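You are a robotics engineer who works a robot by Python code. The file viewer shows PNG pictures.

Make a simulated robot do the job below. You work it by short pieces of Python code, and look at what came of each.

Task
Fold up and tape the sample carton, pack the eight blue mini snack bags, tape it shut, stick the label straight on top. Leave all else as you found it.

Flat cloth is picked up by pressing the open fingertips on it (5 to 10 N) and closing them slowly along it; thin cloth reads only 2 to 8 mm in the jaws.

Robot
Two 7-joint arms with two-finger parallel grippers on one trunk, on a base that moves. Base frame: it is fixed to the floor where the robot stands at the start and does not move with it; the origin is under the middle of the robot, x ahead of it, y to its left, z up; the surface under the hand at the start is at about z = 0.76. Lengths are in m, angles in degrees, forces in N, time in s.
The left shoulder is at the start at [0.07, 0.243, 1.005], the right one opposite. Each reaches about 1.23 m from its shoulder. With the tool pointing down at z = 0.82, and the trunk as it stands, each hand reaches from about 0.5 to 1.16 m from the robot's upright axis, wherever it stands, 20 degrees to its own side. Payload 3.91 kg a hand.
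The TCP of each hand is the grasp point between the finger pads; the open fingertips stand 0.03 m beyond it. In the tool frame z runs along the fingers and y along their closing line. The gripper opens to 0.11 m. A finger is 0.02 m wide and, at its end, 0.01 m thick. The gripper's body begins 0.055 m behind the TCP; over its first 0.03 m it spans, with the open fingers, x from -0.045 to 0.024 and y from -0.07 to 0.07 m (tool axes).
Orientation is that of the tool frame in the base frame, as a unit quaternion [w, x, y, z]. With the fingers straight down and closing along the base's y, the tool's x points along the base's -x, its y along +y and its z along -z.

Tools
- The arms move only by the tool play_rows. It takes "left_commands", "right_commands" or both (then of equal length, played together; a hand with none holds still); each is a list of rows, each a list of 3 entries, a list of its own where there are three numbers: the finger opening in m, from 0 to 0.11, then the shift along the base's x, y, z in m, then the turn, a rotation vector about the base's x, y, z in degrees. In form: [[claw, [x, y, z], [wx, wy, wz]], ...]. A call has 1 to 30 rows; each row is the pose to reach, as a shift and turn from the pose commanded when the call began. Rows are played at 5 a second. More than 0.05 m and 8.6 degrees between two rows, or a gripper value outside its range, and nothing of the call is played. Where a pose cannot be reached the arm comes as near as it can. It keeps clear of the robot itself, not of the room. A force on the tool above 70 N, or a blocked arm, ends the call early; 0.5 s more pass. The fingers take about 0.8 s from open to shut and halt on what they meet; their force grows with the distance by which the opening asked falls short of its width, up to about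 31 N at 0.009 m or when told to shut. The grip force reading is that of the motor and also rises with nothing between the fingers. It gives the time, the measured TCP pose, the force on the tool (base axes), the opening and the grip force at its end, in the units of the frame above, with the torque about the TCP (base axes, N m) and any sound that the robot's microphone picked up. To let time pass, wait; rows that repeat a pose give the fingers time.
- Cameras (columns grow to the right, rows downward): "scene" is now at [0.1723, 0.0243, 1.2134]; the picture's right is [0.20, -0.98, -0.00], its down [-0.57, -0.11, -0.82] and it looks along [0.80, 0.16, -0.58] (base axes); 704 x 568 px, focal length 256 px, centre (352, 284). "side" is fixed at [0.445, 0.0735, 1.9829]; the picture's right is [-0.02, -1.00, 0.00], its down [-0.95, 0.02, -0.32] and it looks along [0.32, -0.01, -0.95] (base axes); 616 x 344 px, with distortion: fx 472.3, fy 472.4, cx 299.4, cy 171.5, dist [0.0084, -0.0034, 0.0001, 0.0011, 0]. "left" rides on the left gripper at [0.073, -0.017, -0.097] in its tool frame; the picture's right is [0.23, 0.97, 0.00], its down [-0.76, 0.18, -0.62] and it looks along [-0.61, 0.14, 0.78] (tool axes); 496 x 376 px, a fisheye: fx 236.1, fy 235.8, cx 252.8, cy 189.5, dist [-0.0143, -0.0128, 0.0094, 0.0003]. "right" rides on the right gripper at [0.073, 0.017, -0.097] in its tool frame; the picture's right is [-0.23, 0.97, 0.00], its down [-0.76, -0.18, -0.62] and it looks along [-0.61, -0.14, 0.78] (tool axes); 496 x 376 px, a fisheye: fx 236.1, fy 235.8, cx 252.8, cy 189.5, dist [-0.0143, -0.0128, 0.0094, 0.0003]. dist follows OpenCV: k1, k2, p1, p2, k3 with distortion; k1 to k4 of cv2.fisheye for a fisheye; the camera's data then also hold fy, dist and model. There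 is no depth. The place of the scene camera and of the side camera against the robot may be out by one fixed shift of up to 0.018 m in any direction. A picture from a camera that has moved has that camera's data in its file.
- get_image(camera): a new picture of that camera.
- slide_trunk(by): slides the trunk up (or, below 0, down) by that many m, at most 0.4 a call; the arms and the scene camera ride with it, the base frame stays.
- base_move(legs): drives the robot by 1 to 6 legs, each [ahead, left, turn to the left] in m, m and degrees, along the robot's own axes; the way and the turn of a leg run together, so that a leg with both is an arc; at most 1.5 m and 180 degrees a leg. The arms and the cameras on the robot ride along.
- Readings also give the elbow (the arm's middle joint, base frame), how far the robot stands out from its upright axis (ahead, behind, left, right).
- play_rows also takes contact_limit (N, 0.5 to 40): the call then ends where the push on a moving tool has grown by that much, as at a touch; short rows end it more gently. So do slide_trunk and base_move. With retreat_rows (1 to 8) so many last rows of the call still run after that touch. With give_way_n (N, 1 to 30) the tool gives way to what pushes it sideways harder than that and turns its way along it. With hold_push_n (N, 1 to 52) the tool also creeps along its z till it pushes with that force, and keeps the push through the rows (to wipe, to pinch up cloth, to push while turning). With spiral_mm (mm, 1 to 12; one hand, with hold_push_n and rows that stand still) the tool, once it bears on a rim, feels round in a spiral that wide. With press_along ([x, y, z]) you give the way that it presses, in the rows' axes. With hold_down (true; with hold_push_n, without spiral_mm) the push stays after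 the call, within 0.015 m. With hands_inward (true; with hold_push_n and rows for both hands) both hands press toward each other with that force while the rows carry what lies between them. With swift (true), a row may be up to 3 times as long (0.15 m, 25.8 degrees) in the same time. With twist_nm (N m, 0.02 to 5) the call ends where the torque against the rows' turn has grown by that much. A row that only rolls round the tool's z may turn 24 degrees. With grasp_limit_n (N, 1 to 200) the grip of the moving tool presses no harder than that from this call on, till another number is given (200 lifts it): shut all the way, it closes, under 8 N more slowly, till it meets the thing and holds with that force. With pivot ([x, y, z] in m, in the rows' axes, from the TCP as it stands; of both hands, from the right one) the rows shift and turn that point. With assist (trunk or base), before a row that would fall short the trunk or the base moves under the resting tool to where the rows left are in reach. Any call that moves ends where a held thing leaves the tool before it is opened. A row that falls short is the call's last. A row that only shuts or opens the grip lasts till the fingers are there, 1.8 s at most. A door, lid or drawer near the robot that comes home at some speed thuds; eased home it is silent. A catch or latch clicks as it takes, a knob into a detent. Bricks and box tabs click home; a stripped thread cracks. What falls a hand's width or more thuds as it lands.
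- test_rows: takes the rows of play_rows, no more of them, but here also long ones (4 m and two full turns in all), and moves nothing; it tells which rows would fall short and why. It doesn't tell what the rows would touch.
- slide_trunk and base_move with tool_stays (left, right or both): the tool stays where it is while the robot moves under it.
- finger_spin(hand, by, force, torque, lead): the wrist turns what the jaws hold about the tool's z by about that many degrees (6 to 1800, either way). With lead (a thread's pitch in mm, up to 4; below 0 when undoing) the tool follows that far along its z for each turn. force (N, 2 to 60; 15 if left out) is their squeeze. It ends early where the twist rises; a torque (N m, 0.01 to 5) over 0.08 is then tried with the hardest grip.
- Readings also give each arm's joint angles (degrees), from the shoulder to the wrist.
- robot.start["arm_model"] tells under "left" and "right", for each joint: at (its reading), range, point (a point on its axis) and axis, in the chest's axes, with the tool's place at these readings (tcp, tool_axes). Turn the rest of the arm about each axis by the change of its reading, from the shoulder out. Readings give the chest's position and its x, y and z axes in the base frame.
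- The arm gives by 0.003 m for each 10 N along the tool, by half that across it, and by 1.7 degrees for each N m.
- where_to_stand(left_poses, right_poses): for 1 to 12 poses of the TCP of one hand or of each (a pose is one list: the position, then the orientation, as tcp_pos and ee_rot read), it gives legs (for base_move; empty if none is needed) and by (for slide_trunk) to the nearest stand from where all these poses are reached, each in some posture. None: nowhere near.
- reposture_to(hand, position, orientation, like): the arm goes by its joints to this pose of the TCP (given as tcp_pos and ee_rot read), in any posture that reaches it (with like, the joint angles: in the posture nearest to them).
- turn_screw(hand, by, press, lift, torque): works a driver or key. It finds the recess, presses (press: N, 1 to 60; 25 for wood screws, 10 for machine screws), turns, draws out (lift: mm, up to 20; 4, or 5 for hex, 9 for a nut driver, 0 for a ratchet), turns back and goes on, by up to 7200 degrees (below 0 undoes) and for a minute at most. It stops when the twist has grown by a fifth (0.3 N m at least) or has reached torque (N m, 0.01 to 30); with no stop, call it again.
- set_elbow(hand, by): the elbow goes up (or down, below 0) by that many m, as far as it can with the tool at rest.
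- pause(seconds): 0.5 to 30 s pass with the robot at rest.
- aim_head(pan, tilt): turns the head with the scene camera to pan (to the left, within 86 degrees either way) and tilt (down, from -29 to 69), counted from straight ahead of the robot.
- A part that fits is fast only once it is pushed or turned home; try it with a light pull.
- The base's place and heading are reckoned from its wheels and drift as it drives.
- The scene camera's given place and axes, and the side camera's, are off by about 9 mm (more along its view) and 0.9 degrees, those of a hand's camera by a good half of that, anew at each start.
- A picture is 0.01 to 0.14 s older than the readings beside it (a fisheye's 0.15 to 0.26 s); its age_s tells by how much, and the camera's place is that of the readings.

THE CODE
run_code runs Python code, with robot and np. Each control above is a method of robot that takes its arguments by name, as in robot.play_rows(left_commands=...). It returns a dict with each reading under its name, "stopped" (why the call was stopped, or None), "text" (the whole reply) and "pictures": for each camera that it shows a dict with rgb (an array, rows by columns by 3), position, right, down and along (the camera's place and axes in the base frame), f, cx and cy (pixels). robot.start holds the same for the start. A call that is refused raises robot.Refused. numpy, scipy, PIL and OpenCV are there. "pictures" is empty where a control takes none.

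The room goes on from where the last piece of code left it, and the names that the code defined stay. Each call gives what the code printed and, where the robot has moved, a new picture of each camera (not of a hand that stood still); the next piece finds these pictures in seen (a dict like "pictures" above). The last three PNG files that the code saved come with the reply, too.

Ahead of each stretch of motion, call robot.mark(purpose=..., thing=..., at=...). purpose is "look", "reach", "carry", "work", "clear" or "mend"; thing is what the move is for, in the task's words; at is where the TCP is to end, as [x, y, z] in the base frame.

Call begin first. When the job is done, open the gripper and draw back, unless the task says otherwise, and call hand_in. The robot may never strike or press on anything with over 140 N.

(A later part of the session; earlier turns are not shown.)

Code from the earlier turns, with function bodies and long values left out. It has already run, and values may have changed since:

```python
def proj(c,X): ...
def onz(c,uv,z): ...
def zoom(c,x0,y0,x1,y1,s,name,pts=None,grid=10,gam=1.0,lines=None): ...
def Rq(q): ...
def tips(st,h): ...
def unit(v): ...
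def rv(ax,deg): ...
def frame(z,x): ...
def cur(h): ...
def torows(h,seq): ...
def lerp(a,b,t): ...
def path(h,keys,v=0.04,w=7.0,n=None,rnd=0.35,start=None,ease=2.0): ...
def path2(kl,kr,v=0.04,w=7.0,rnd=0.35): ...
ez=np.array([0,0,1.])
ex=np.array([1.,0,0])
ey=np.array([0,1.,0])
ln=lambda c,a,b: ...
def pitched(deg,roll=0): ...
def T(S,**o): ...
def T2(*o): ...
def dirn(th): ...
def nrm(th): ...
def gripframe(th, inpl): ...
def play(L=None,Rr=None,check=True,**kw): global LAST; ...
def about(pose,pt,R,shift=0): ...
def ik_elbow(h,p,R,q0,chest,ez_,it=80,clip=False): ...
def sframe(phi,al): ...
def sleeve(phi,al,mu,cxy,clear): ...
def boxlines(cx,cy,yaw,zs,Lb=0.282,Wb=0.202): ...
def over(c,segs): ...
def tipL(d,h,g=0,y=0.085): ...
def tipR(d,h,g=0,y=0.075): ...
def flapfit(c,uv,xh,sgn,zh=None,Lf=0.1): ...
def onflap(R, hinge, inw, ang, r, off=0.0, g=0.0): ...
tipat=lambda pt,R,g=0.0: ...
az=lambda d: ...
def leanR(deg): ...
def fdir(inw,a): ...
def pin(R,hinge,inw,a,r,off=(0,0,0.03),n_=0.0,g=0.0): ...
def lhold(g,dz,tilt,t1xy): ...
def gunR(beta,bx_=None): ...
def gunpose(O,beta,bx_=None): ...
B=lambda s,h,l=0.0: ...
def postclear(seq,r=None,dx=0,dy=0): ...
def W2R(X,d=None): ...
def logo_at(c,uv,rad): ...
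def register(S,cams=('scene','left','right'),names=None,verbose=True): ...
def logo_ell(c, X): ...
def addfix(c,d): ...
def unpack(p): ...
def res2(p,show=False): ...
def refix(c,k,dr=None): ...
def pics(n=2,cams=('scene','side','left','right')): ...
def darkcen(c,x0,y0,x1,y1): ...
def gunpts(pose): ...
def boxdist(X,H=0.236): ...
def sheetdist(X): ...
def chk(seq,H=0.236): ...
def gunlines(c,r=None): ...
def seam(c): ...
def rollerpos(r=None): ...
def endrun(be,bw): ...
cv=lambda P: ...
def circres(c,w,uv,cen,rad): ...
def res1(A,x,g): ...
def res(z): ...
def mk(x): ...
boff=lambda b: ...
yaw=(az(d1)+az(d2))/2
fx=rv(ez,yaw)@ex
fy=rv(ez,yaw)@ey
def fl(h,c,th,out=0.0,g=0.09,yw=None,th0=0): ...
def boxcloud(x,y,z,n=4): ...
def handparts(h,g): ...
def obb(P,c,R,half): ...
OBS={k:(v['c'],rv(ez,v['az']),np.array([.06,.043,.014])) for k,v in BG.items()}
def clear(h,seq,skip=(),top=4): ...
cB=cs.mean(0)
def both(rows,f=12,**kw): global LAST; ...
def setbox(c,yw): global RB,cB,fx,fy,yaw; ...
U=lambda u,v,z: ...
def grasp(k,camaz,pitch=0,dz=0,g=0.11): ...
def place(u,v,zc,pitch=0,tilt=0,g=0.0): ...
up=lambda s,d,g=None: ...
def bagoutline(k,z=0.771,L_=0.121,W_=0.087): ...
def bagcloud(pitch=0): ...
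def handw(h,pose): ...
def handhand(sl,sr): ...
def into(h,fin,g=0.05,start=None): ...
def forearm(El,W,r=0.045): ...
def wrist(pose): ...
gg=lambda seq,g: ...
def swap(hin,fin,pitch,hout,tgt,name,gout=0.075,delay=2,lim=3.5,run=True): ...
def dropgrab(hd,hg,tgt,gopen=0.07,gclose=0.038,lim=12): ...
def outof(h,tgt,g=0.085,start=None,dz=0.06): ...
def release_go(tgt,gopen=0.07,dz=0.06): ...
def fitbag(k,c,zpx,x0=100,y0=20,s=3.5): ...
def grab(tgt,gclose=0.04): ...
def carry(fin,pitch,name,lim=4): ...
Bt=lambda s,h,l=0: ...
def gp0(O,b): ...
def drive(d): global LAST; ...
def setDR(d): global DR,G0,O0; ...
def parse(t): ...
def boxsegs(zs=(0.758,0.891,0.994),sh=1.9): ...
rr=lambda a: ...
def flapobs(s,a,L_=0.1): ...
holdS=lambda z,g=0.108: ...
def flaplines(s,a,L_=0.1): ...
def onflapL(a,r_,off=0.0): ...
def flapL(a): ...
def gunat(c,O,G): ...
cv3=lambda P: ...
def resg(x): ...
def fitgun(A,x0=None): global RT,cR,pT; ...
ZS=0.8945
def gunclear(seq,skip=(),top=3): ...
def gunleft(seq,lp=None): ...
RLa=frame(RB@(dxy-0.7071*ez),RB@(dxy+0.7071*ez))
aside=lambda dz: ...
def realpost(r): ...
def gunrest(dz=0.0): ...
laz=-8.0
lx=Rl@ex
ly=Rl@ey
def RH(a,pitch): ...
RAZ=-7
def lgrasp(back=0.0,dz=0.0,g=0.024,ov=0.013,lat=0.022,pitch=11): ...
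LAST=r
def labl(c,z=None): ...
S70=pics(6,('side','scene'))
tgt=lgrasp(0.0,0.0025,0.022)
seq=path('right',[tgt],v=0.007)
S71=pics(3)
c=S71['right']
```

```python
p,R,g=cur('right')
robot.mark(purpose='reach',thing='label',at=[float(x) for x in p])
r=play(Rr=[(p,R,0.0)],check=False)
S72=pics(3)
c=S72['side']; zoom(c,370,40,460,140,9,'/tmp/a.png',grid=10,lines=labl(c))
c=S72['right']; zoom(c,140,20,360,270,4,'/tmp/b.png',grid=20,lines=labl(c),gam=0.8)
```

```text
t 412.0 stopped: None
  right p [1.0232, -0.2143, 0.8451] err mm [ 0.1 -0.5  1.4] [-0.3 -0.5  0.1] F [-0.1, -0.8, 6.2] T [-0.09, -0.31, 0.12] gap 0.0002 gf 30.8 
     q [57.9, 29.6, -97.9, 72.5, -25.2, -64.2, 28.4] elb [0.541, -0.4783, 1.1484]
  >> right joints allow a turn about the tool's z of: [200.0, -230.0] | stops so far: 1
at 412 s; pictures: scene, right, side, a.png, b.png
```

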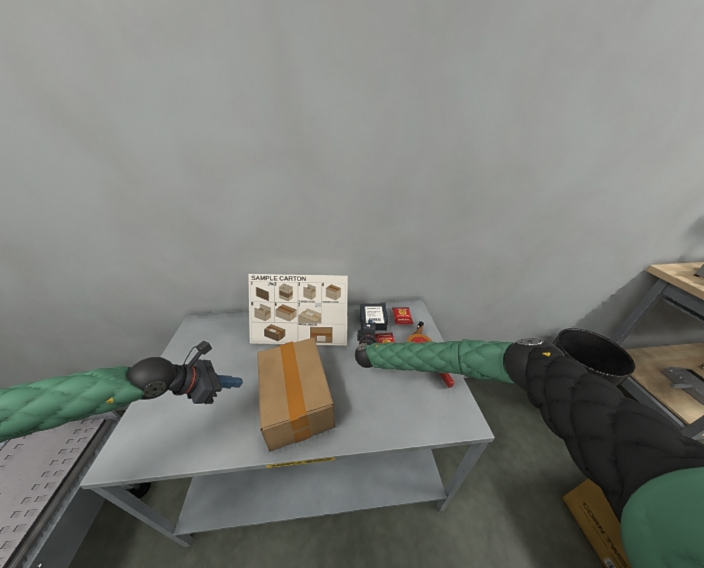

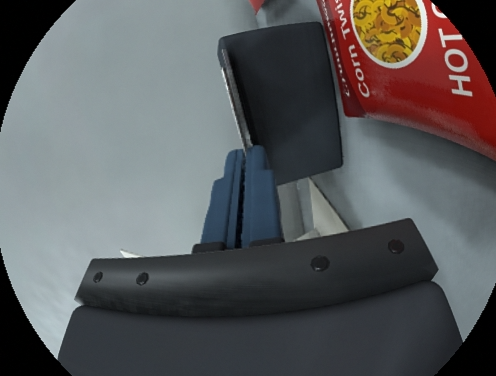

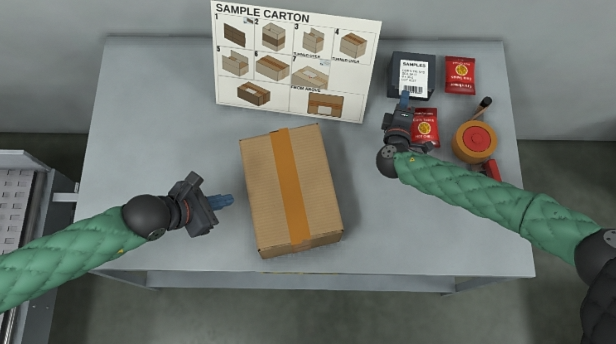

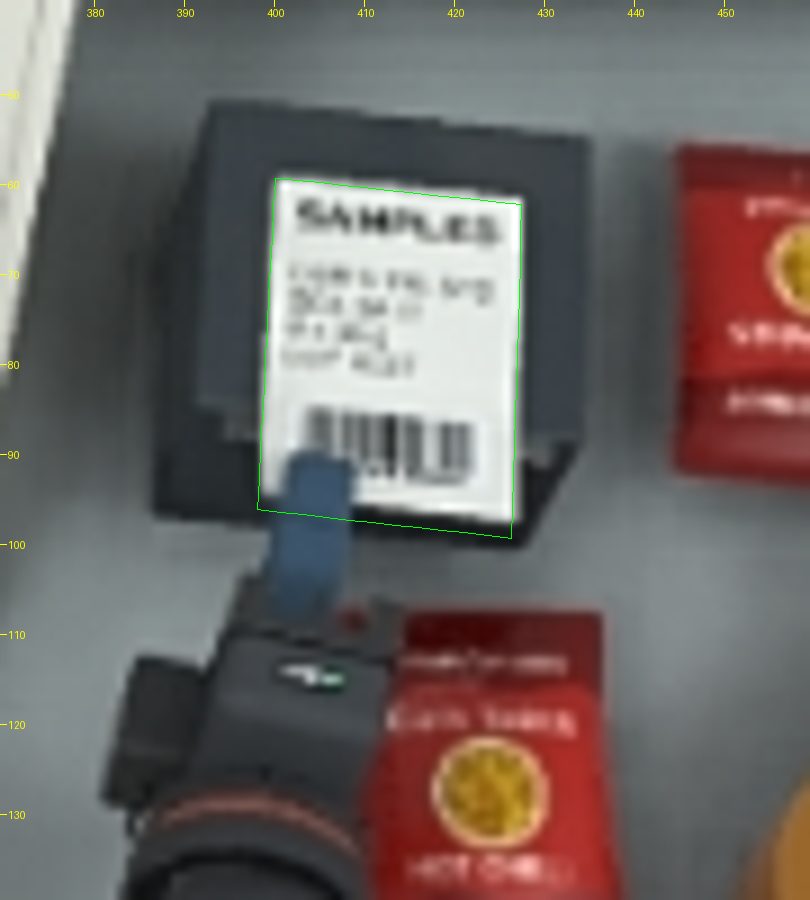

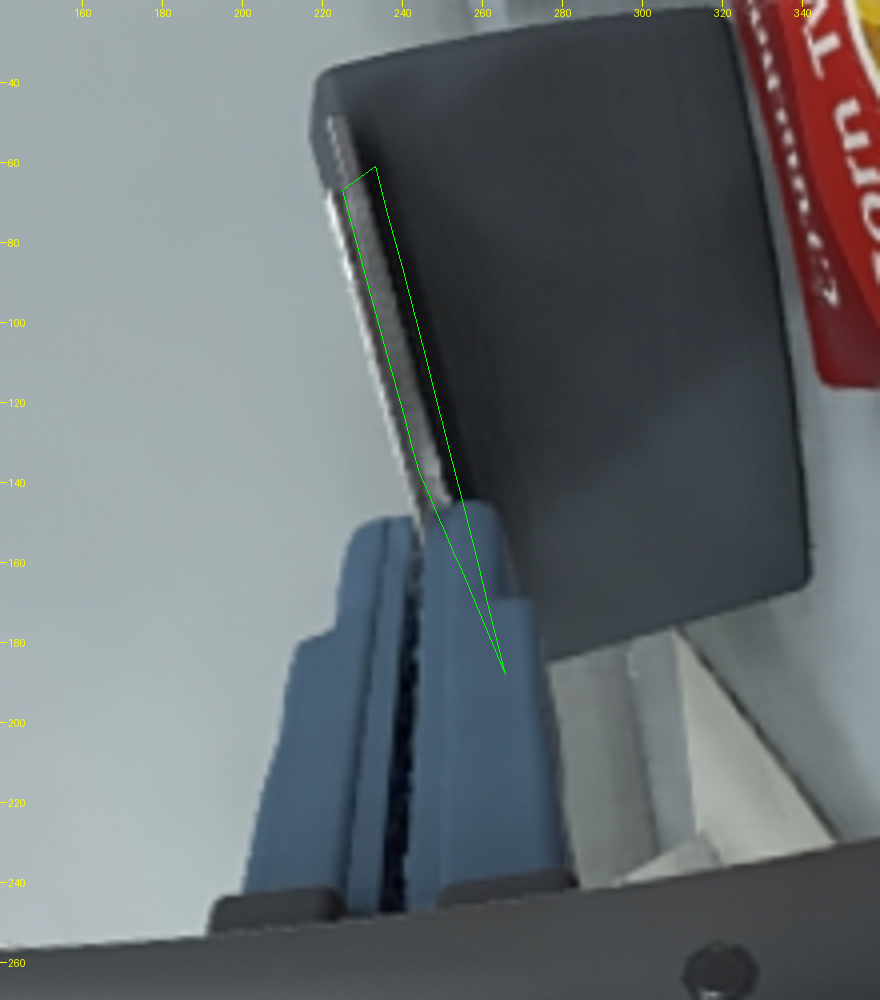

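```python
p,R,g=cur('right')
tgt=(p-lx*0.025+ez*0.04,R,0.0)
print(clear('right',[tgt],top=5))
robot.mark(purpose='work',thing='label',at=[float(x) for x in tgt[0]])
seq=path('right',[tgt],v=0.008)
print(len(seq))
r=play(Rr=seq,contact_limit=14)
S73=pics(3)
c=S73['side']; zoom(c,370,40,460,140,9,'/tmp/a.png',grid=10,lines=labl(c))
c=S73['right']; zoom(c,140,20,360,270,4,'/tmp/b.png',grid=20,lines=labl(c),gam=0.8)
```

```text
[('r1', 0.043, 'body', 0), ('plate', 0.047, 'tip', 0), ('stand', 0.055, 'body', 0), ('printer', 0.059, 'tip', 0), ('table', 0.068, 'body', 0)]
8
t 414.6 stopped: None
  right p [0.9989, -0.2089, 0.8835] err mm [ 0.6  1.4 -0.2] [-0.2  0.1  0. ] F [0.5, -0.1, -0.3] T [0.0, 0.0, 0.01] gap 0.0001 gf 31.0 
     q [59.5, 33.1, -97.8, 81.1, -22.7, -68.1, 24.9] elb [0.535, -0.5055, 1.1678]
  >> right joints allow a turn about the tool's z of: [210.0, -230.0] | stops so far: 1
at 415 s; pictures: scene, right, side, a.png, b.png
```

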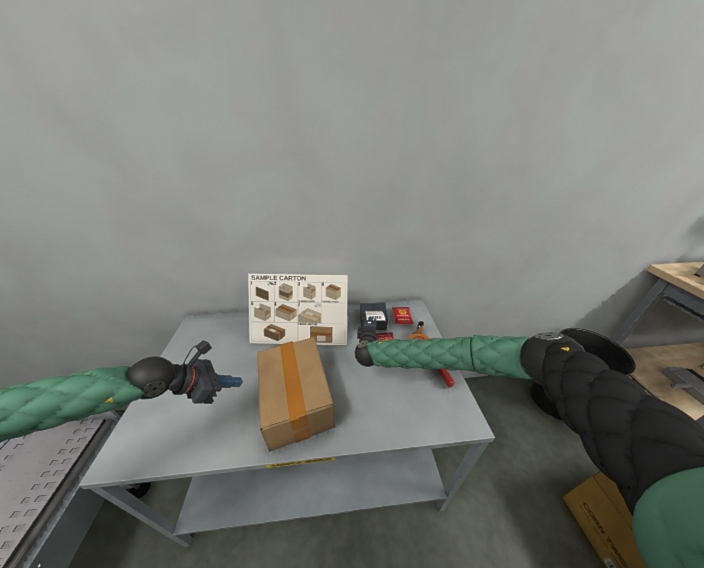

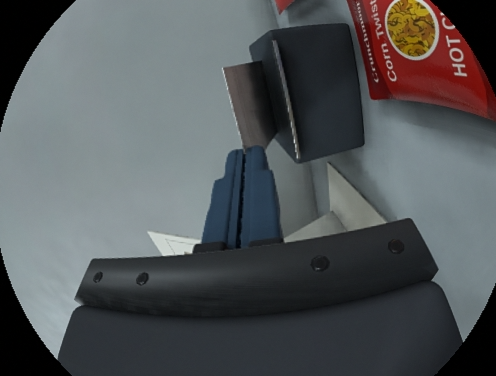

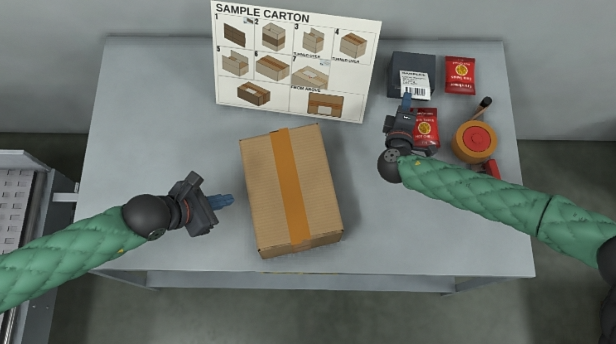

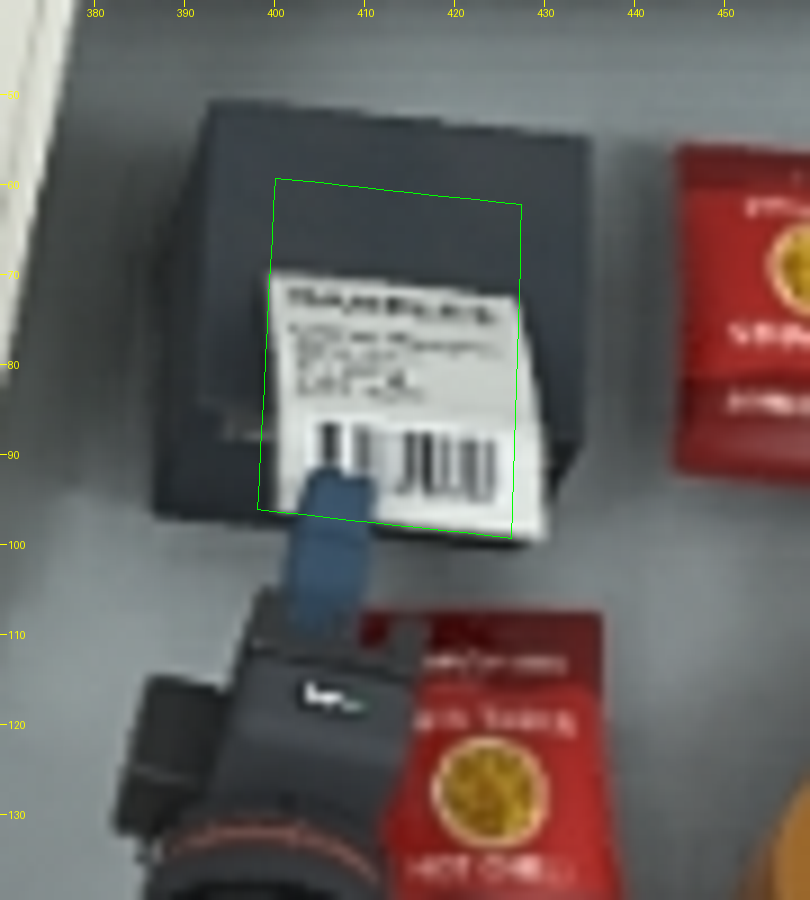

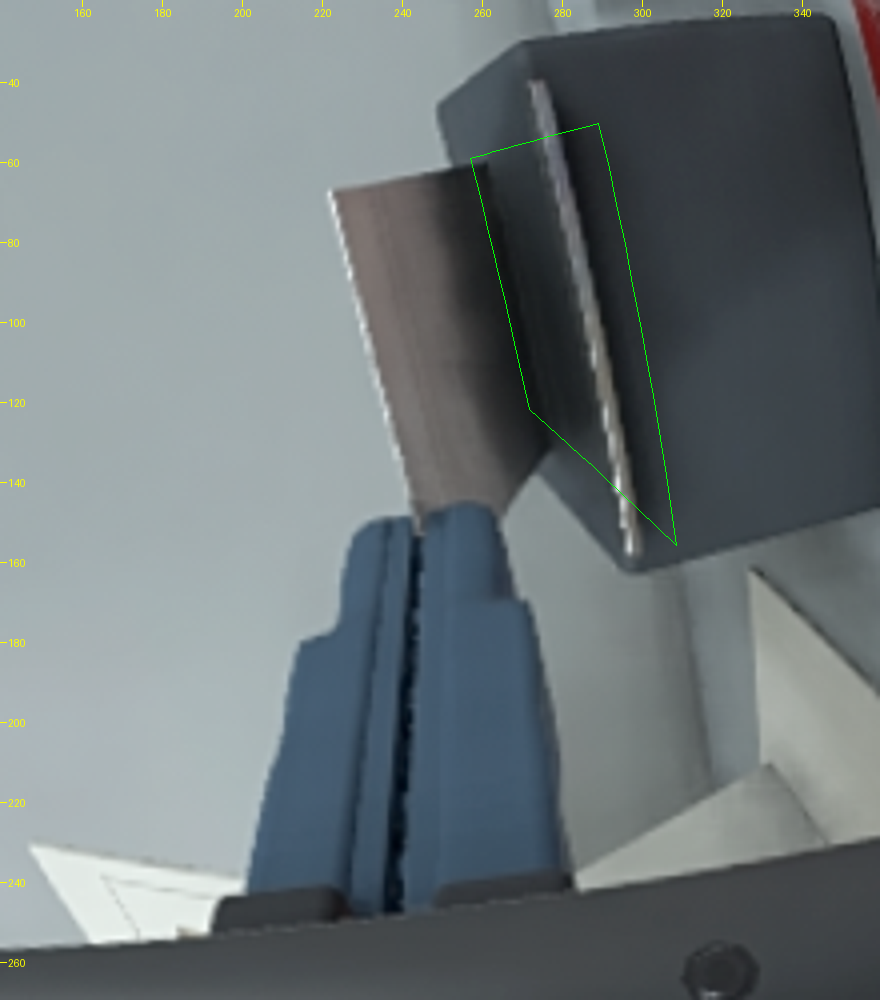

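```python
print(yaw,cB,RAZ,laz)
def lplace(u,v,dz,pitch=11,g=0.0,da=0.0):
    R=RH(yaw+RAZ+da,pitch); return (U(u,v,ZS+dz)-R[:,2]*0.03,R,g)
p,R,g=cur('right')
k1=(p+ez*0.085-lx*0.02,R,0.0)
k2=(p+ez*0.135-lx*0.15+ly*0.03,RH(laz+RAZ+6,11),0.0)
k3=lplace(-0.06,-0.033,0.115)
seq=path('right',[k1,k2,k3],v=0.032,rnd=0.45)
print(len(seq),clear('right',seq,top=5),postclear(seq),handhand([cur('left')]*len(seq),seq))
# label far end envelope against the sheet
P_=np.array([s[0]+s[1]@np.array([x,y,z]) for s in seq for x in(-0.02,0.07) for y,z in((0,0.135),(0.05,0.115),(0.09,0.06))])
print(R[:,1],sheetdist(P_), obb(P_,*OBS['box']), obb(P_,*OBS['stand']))
print(robot.test_rows(right_commands=torows('right',seq))['text'])
for pit in (11,20,25):
    s=lplace(-0.05,-0.033,0.016,pit); print(pit,clear('right',[s],top=2),postclear(seq+lerp(k3,s,5)) if False else '', robot.test_rows(right_commands=torows('right',seq[::2]+[k3,s]))['text'][:200])
```

```text
9.905767774116851 [0.7834 0.0929 0.    ] -7 -8.0
17 [('r1', 0.052, 'body', 0), ('stand', 0.056, 'body', 0), ('plate', 0.056, 'tip', 0), ('box', 0.063, 'body', 14), ('printer', 0.067, 'tip', 0)] 0.209 0.133
[-0.1843  0.0494 -0.9816] 0.08168563820214768 0.020829283628413894 0.031195651563191353
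every row is in reach
11 [('box', -0.002, 'body', 0), ('table', 0.1, 'body', 0)]  every row is in reach
20 [('box', 0.007, 'tip', 0), ('table', 0.116, 'body', 0)]  every row is in reach
25 [('box', 0.007, 'tip', 0), ('table', 0.125, 'body', 0)]  every row is in reach
at 415 s; pictures: scene, side
```

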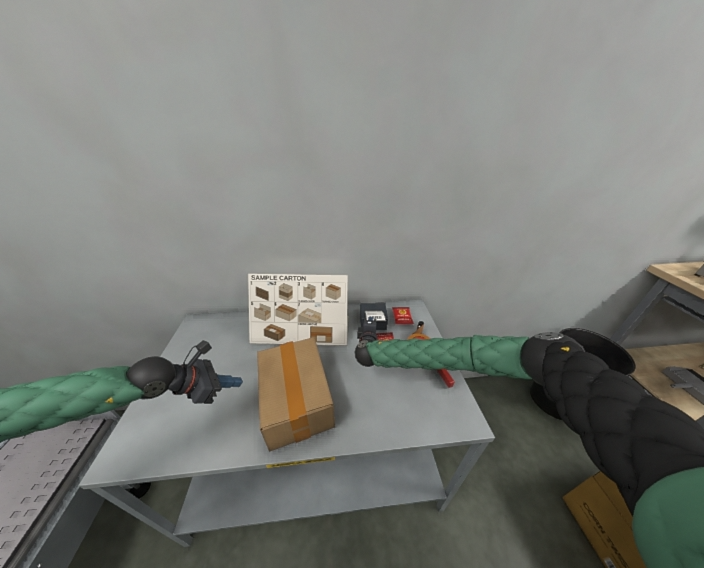

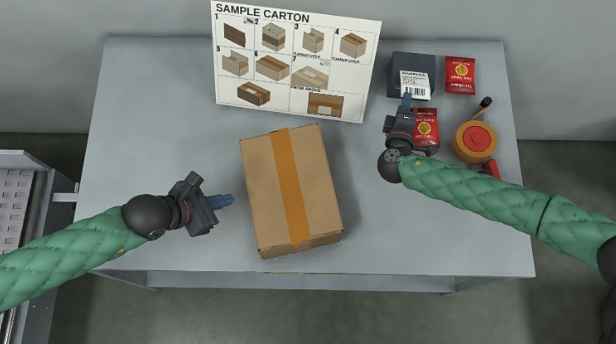

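```python
def lplace(u,v,dz,pitch=15,g=0.0,da=0.0):
    R=rv(ez,yaw+da)@rv(ey,pitch)@rv(ez,RAZ)@frame(ex,-ey); return (U(u,v,ZS+dz)-R[:,2]*0.03,R,g)
k3=lplace(-0.05,-0.033,0.115,12)
seq=path('right',[k1,k2,k3],v=0.03,rnd=0.45)
print(len(seq),clear('right',seq,top=3),postclear(seq))
robot.mark(purpose='carry',thing='label',at=[float(x) for x in k3[0]])
r=play(Rr=seq)
S74=pics(4)
c=S74['side']; zoom(c,220,110,370,270,6,'/tmp/a.png',grid=10,lines=[ln(c,a,b) for a,b in boxsegs((ZS,))])
c=S74['right']; zoom(c,140,0,400,270,4,'/tmp/b.png',grid=20,gam=0.8)
c=S74['left']; zoom(c,0,0,496,376,2.4,'/tmp/c.png',grid=50,gam=0.9)
```

```text
18 [('r1', 0.052, 'body', 0), ('stand', 0.056, 'body', 0), ('plate', 0.056, 'tip', 0)] 0.209
t 418.6 stopped: None
  right p [0.7094, 0.05, 1.0172] err mm [-1.1 -0.3  1.5] [ 0.2 -0.1 -0.2] F [0.1, 0.1, -0.7] T [-0.01, 0.02, 0.01] gap 0.0001 gf 31.4 
     q [59.3, 26.6, -102.5, 118.9, -25.1, -93.8, 7.7] elb [0.5537, -0.4493, 1.1479]
  >> right joints allow a turn about the tool's z of: [230.0, -230.0] | stops so far: 1
at 419 s; pictures: scene, right, side, a.png, b.png, c.png
```

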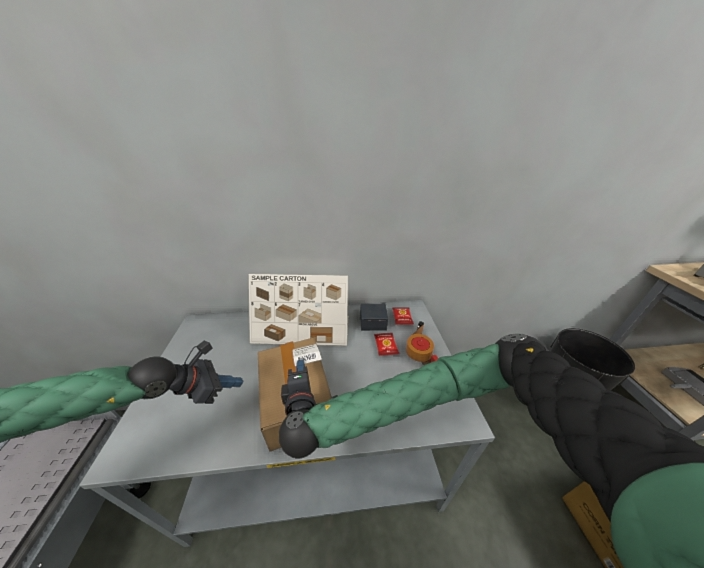

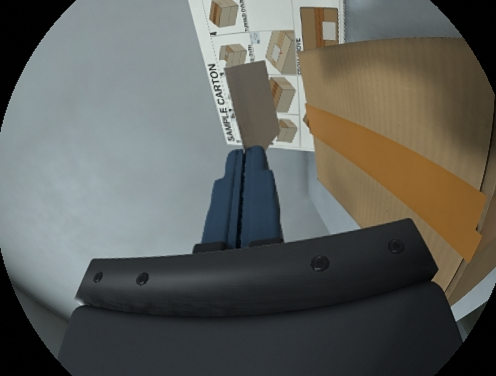

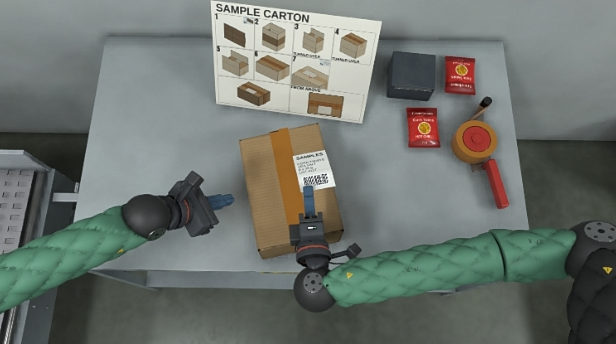

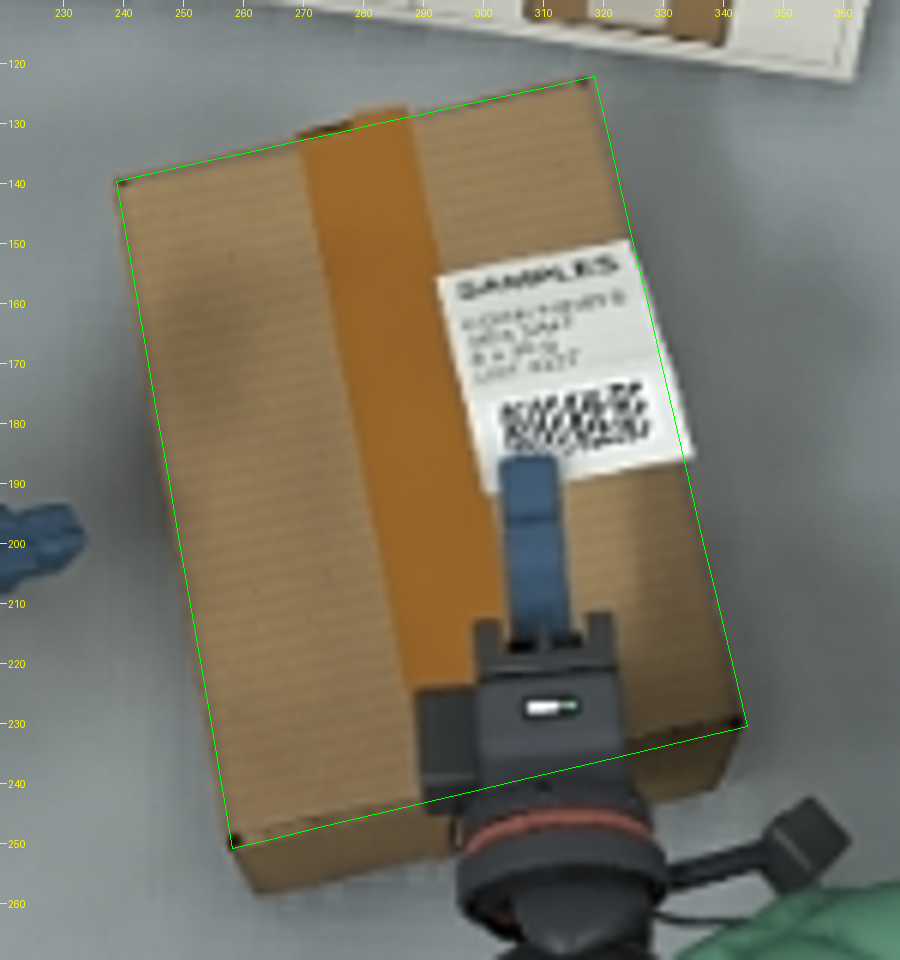

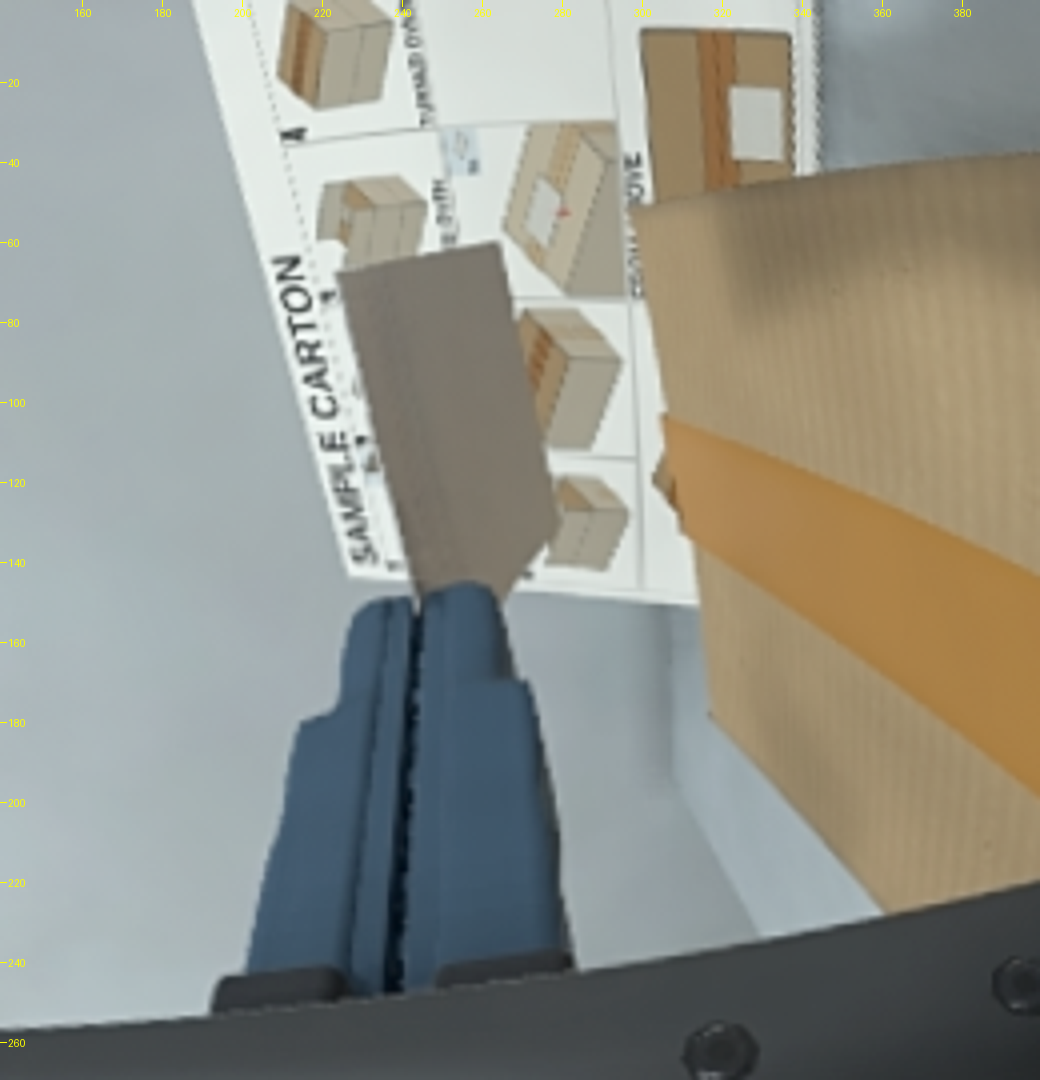

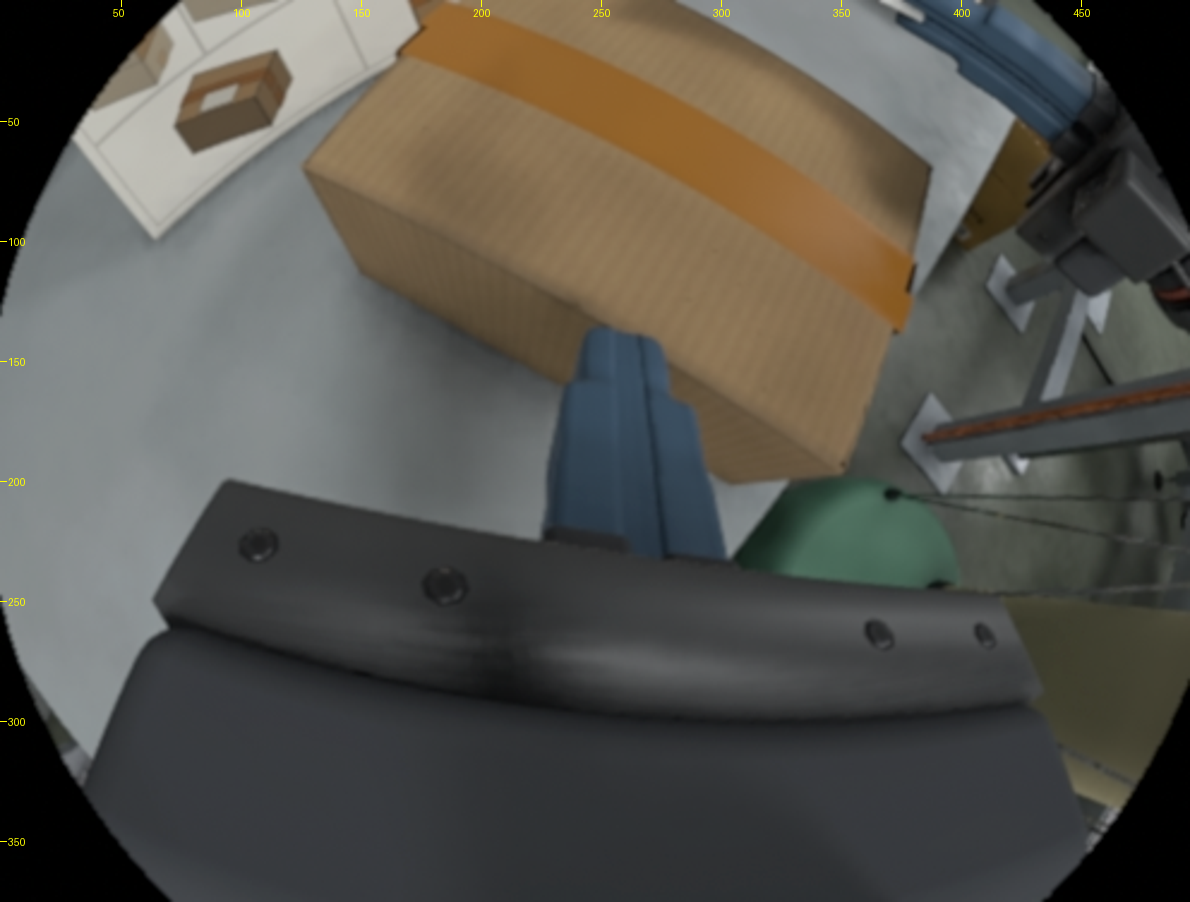

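```python
cs,cr,cc=S74['side'],S74['right'],S74['scene']
def UV(X): d=X-cB; return np.round([d@fx,d@fy,X[2]-ZS],4)
FRc=T2((cs,(324.2,149.3)),(cr,(264,59.75))); FLc=T2((cs,(292.3,155.5)),(cr,(279.5,131.25))); NRc=T2((cs,(335.3,185.5)),(cr,(223.5,67.5)))
NLc=onz(cs,np.array([[300.5,191.8]]),NRc[2])[0]
for n_,X in(('FL',FLc),('FR',FRc),('NL',NLc),('NR',NRc)): print(n_,UV(X))
tp=np.array(LAST['right_tcp_pos'])+Rq(LAST['right_ee_rot'])[:,2]*0.03; print('tip',UV(tp))
def edgefit(c,a,b,z=None,half=3.0,n=30,ch=None):
    img=c['rgb'].astype(float); g=img[...,2] if ch is None else ch(img)
    from scipy.ndimage import map_coordinates
    a=np.array(a,float);b=np.array(b,float); d=(b-a)/np.linalg.norm(b-a); nn=np.array([-d[1],d[0]]); out=[]
    s=np.linspace(-half,half,61)
    for t in np.linspace(0.08,0.92,n):
        q=a+(b-a)*t; pts=q[None]+s[:,None]*nn[None]
        v=map_coordinates(g,[pts[:,1],pts[:,0]],order=3,mode='nearest'); gr=np.abs(np.gradient(v)); w=np.clip(gr-0.5*gr.max(),0,None)
        out.append(q+nn*(w@s)/w.sum())
    return np.array(out)
def lineaz(c,pts,z):
    X=onz(c,pts,z); m=X.mean(0); d=np.linalg.svd(X-m)[2][0]
    if abs(d@fx)>abs(d@fy): d*=np.sign(d@fx); a=np.degrees(np.arctan2(d@fy,d@fx))
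    else: d*=np.sign(d@fy); a=np.degrees(np.arctan2(-d@fx,d@fy))
    return round(a,2),UV(m)
c=S70['side']; sat=lambda im:im[...,0]-im[...,2]
for nm,a,b in(('tapeL',(-.13,.024),(.13,.024)),('tapeR',(-.13,-.024),(.13,-.024)),('left',(-.13,.102),(.13,.102)),('right',(-.13,-.102),(.13,-.102)),('farL',(.139,.03),(.139,.1)),('farR',(.143,-.03),(.143,-.1))):
    A,B=proj(c,[U(*a,ZS),U(*b,ZS)]); print(nm,lineaz(c,edgefit(c,A,B,ch=sat),ZS))
print('label far',lineaz(cs,edgefit(cs,(292.3,155.5),(324.2,149.3)),(FRc[2]+FLc[2])/2))
print('label near',lineaz(cs,edgefit(cs,(314,189.3),(335.3,185.5)),NRc[2]))
```

```text
[0.8421 0.0111 0.9654] [0.2, 0.6]
[0.8284 0.0854 0.9653] [0.5, 1.0]
[ 0.7403 -0.0062  1.0111] [0.3, 1.0]
FL [ 0.043  -0.0151  0.0708]
FR [ 0.0437 -0.0906  0.0709]
NL [-0.0585 -0.0147  0.1166]
NR [-0.0595 -0.0902  0.1166]
tip [-0.0512 -0.0332  0.1166]
tapeL (np.float64(0.03), array([-0.0035,  0.0251,  0.    ]))
tapeR (np.float64(0.05), array([-0.0035, -0.0223,  0.    ]))
left (np.float64(0.03), array([-0.0035,  0.1039,  0.    ]))
right (np.float64(0.07), array([-0.0035, -0.1011,  0.    ]))
farL (np.float64(1.99), array([0.1391, 0.065 , 0.    ]))
farR (np.float64(1.79), array([ 0.1433, -0.065 ,  0.    ]))
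label far (np.float64(0.47), array([ 0.0416, -0.0535,  0.0709]))
label near (np.float64(-0.28), array([-0.0596, -0.0674,  0.1166]))
at 419 s; pictures: none, as the robot has not moved
```

```python
from scipy.optimize import minimize, brentq
Ns=14
def shape(pitch,dz,Lg,Lf=0.106):
    ds=Lf/Ns; th0=-np.radians(pitch)
    def xy(th): return np.cumsum(ds*np.cos(th)),dz+np.cumsum(ds*np.sin(th))
    def E(th):
        d=np.diff(np.r_[th0,th]); w=np.r_[2,np.ones(Ns-1)]; x,z=xy(th); zm=z-0.5*ds*np.sin(th)
        return (0.5*np.sum(w*d**2)/ds+np.sum(zm)*ds/Lg**3)
    r_=minimize(E,np.full(Ns,th0*0.3),constraints=[{'type':'ineq','fun':lambda th:xy(th)[1]*100}],method='SLSQP',options=dict(maxiter=400,ftol=1e-12))
    return xy(r_.x)
Lg=brentq(lambda L:shape(12,0.5,L)[1][-1]-0.5+0.0457,0.05,0.3,xtol=1e-4); print(Lg,shape(12,0.5,Lg)[0][-1])
UF=0.054; ks=[]
for pit,dz in((16,0.064),(18,0.055),(20,0.045),(22,0.035),(23,0.025),(24,0.015)):
    x,z=shape(pit,dz,Lg); u=UF-x[-1]; s=lplace(u,-0.0315,dz,pit,da=0.3); ks.append(s)
    W=handw('right',s)
    print(pit,dz,'tip u %.4f'%u,'far z %.4f mid z %.4f'%(z[-1],z[6]),{k:round(obb(P_,*OBS['box']),4) for k,P_ in W.items() if obb(P_,*OBS['box'])<0.03})
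RLp=rv(ez,yaw+180-az(RLa[:,1]))@RLa; print(np.round(RLp,3))
lpress=lambda u,v,dz,g=0.0:(U(u,v,ZS+dz)-RLp@np.array([-0.01,0,0.03]),RLp,g)
for u in(-0.003,0.01):
    s=lpress(u,-0.051,0.0); print(u,handhand([s],[ks[-1]]),clear('left',[s],top=3))
print(OBS['box'])
```

```text
0.0826182807329013 0.09519386658258958
16 0.064 tip u -0.0382 far z 0.0125 mid z 0.0413 {'body': np.float64(0.0192)}
18 0.055 tip u -0.0366 far z 0.0006 mid z 0.0308 {'body': np.float64(0.0136)}
20 0.045 tip u -0.0419 far z 0.0000 mid z 0.0231 {'body': np.float64(0.0074)}
22 0.035 tip u -0.0460 far z 0.0000 mid z 0.0156 {'tip': np.float64(0.0252), 'fing': np.float64(0.027), 'body': np.float64(0.0073)}
23 0.025 tip u -0.0485 far z 0.0000 mid z 0.0083 {'tip': np.float64(0.0152), 'fing': np.float64(0.0174), 'body': np.float64(0.0105)}
24 0.015 tip u -0.0500 far z 0.0000 mid z 0.0016 {'tip': np.float64(0.0053), 'fing': np.float64(0.0078), 'body': np.float64(0.0125)}
[[ 0.122 -0.985  0.122]
 [-0.697 -0.172 -0.697]
 [ 0.707 -0.    -0.707]]
-0.003 0.026 [('box', -0.0, 'tip', 0), ('table', 0.136, 'tip', 0), ('stand', 0.183, 'body', 0)]
0.01 0.034 [('box', -0.0, 'tip', 0), ('table', 0.136, 'tip', 0), ('stand', 0.17, 'body', 0)]
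(array([0.7834, 0.0929, 0.8263]), array([[ 0.9851, -0.172 ,  0.    ],
       [ 0.172 ,  0.9851,  0.    ],
       [ 0.    ,  0.    ,  1.    ]]), array([0.141 , 0.103 , 0.0683]))
at 419 s; pictures: none, as the robot has not moved
```

```python
UF=0.051; ks=[]
for pit,dz in((18,0.072),(20,0.058),(22,0.045),(23.5,0.035),(24.5,0.025),(25,0.015)):
    x,z=shape(pit,dz,Lg); u=UF-x[-1]; s=lplace(u,-0.0315,dz,pit,da=0.3); ks.append(s)
    W=handw('right',s)
    print(pit,dz,'tip u %.4f'%u,'far z %.4f mid z %.4f'%(z[-1],z[6]),{k:round(float(obb(P_,*OBS['box'])),4) for k,P_ in W.items() if obb(P_,*OBS['box'])<0.03})
lh=lpress(0.005,0.02,0.06)
sl,sr=path2([lh],ks[:4],v=0.014,w=3.5)
print(len(sl),handhand(sl,sr),clear('left',sl,top=2),clear('right',sr,top=2),postclear(sr))
robot.mark(purpose='carry',thing='label',at=[float(x) for x in ks[3][0]])
r=play(L=sl,Rr=sr)
S75=pics(4)
c=S75['side']; zoom(c,220,110,370,270,6,'/tmp/a.png',grid=10,lines=[ln(c,a,b) for a,b in boxsegs((ZS,))])
c=S75['right']; zoom(c,140,0,400,270,4,'/tmp/b.png',grid=20,gam=0.8)
c=S75['left']; zoom(c,100,0,496,260,3,'/tmp/c.png',grid=50,gam=0.9)
```

```text
18 0.072 tip u -0.0396 far z 0.0176 mid z 0.0478 {}
20 0.058 tip u -0.0379 far z 0.0009 mid z 0.0323 {'body': 0.0201}
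22 0.045 tip u -0.0450 far z 0.0000 mid z 0.0225 {'body': 0.0124}
23.5 0.035 tip u -0.0489 far z 0.0000 mid z 0.0151 {'tip': 0.0252, 'fing': 0.0276, 'body': 0.0116}
24.5 0.025 tip u -0.0514 far z -0.0000 mid z 0.0078 {'tip': 0.0153, 'fing': 0.018, 'body': 0.0141}
25 0.015 tip u -0.0529 far z 0.0000 mid z 0.0014 {'tip': 0.0053, 'fing': 0.0082, 'body': 0.0159}
12 0.056 [('box', 0.06, 'tip', 11), ('table', 0.196, 'tip', 11)] [('box', 0.011, 'body', 10), ('table', 0.14, 'body', 11)] 0.222
t 421.9 stopped: None
  left p [0.7834, 0.1282, 0.9798] err mm [ 0.9  0.8 -3. ] [ 0.4  0.6 -0.1] F [1.2, -0.2, 0.8] T [-0.01, 0.02, 0.02] gap 0.0 gf 23.9 
     q [71.4, 51.0, -98.1, 105.9, -79.8, 32.7, -40.3] elb [0.4729, 0.6403, 1.2906]
  right p [0.714, 0.0528, 0.9409] err mm [ 0.9  0.6 -0.5] [ 0.1  0.1 -0.2] F [-0.3, -0.5, 0.1] T [-0.02, -0.02, 0.01] gap 0.0001 gf 30.8 
     q [56.9, 25.9, -102.2, 114.3, -15.8, -88.7, 7.4] elb [0.5439, -0.4454, 1.1303]
  >> left joints allow a turn about the tool's z of: [130.0, -290.0] | right joints allow a turn about the tool's z of: [230.0, -220.0] | stops so far: 1
at 422 s; pictures: scene, right, left, side, a.png, b.png, c.png
```

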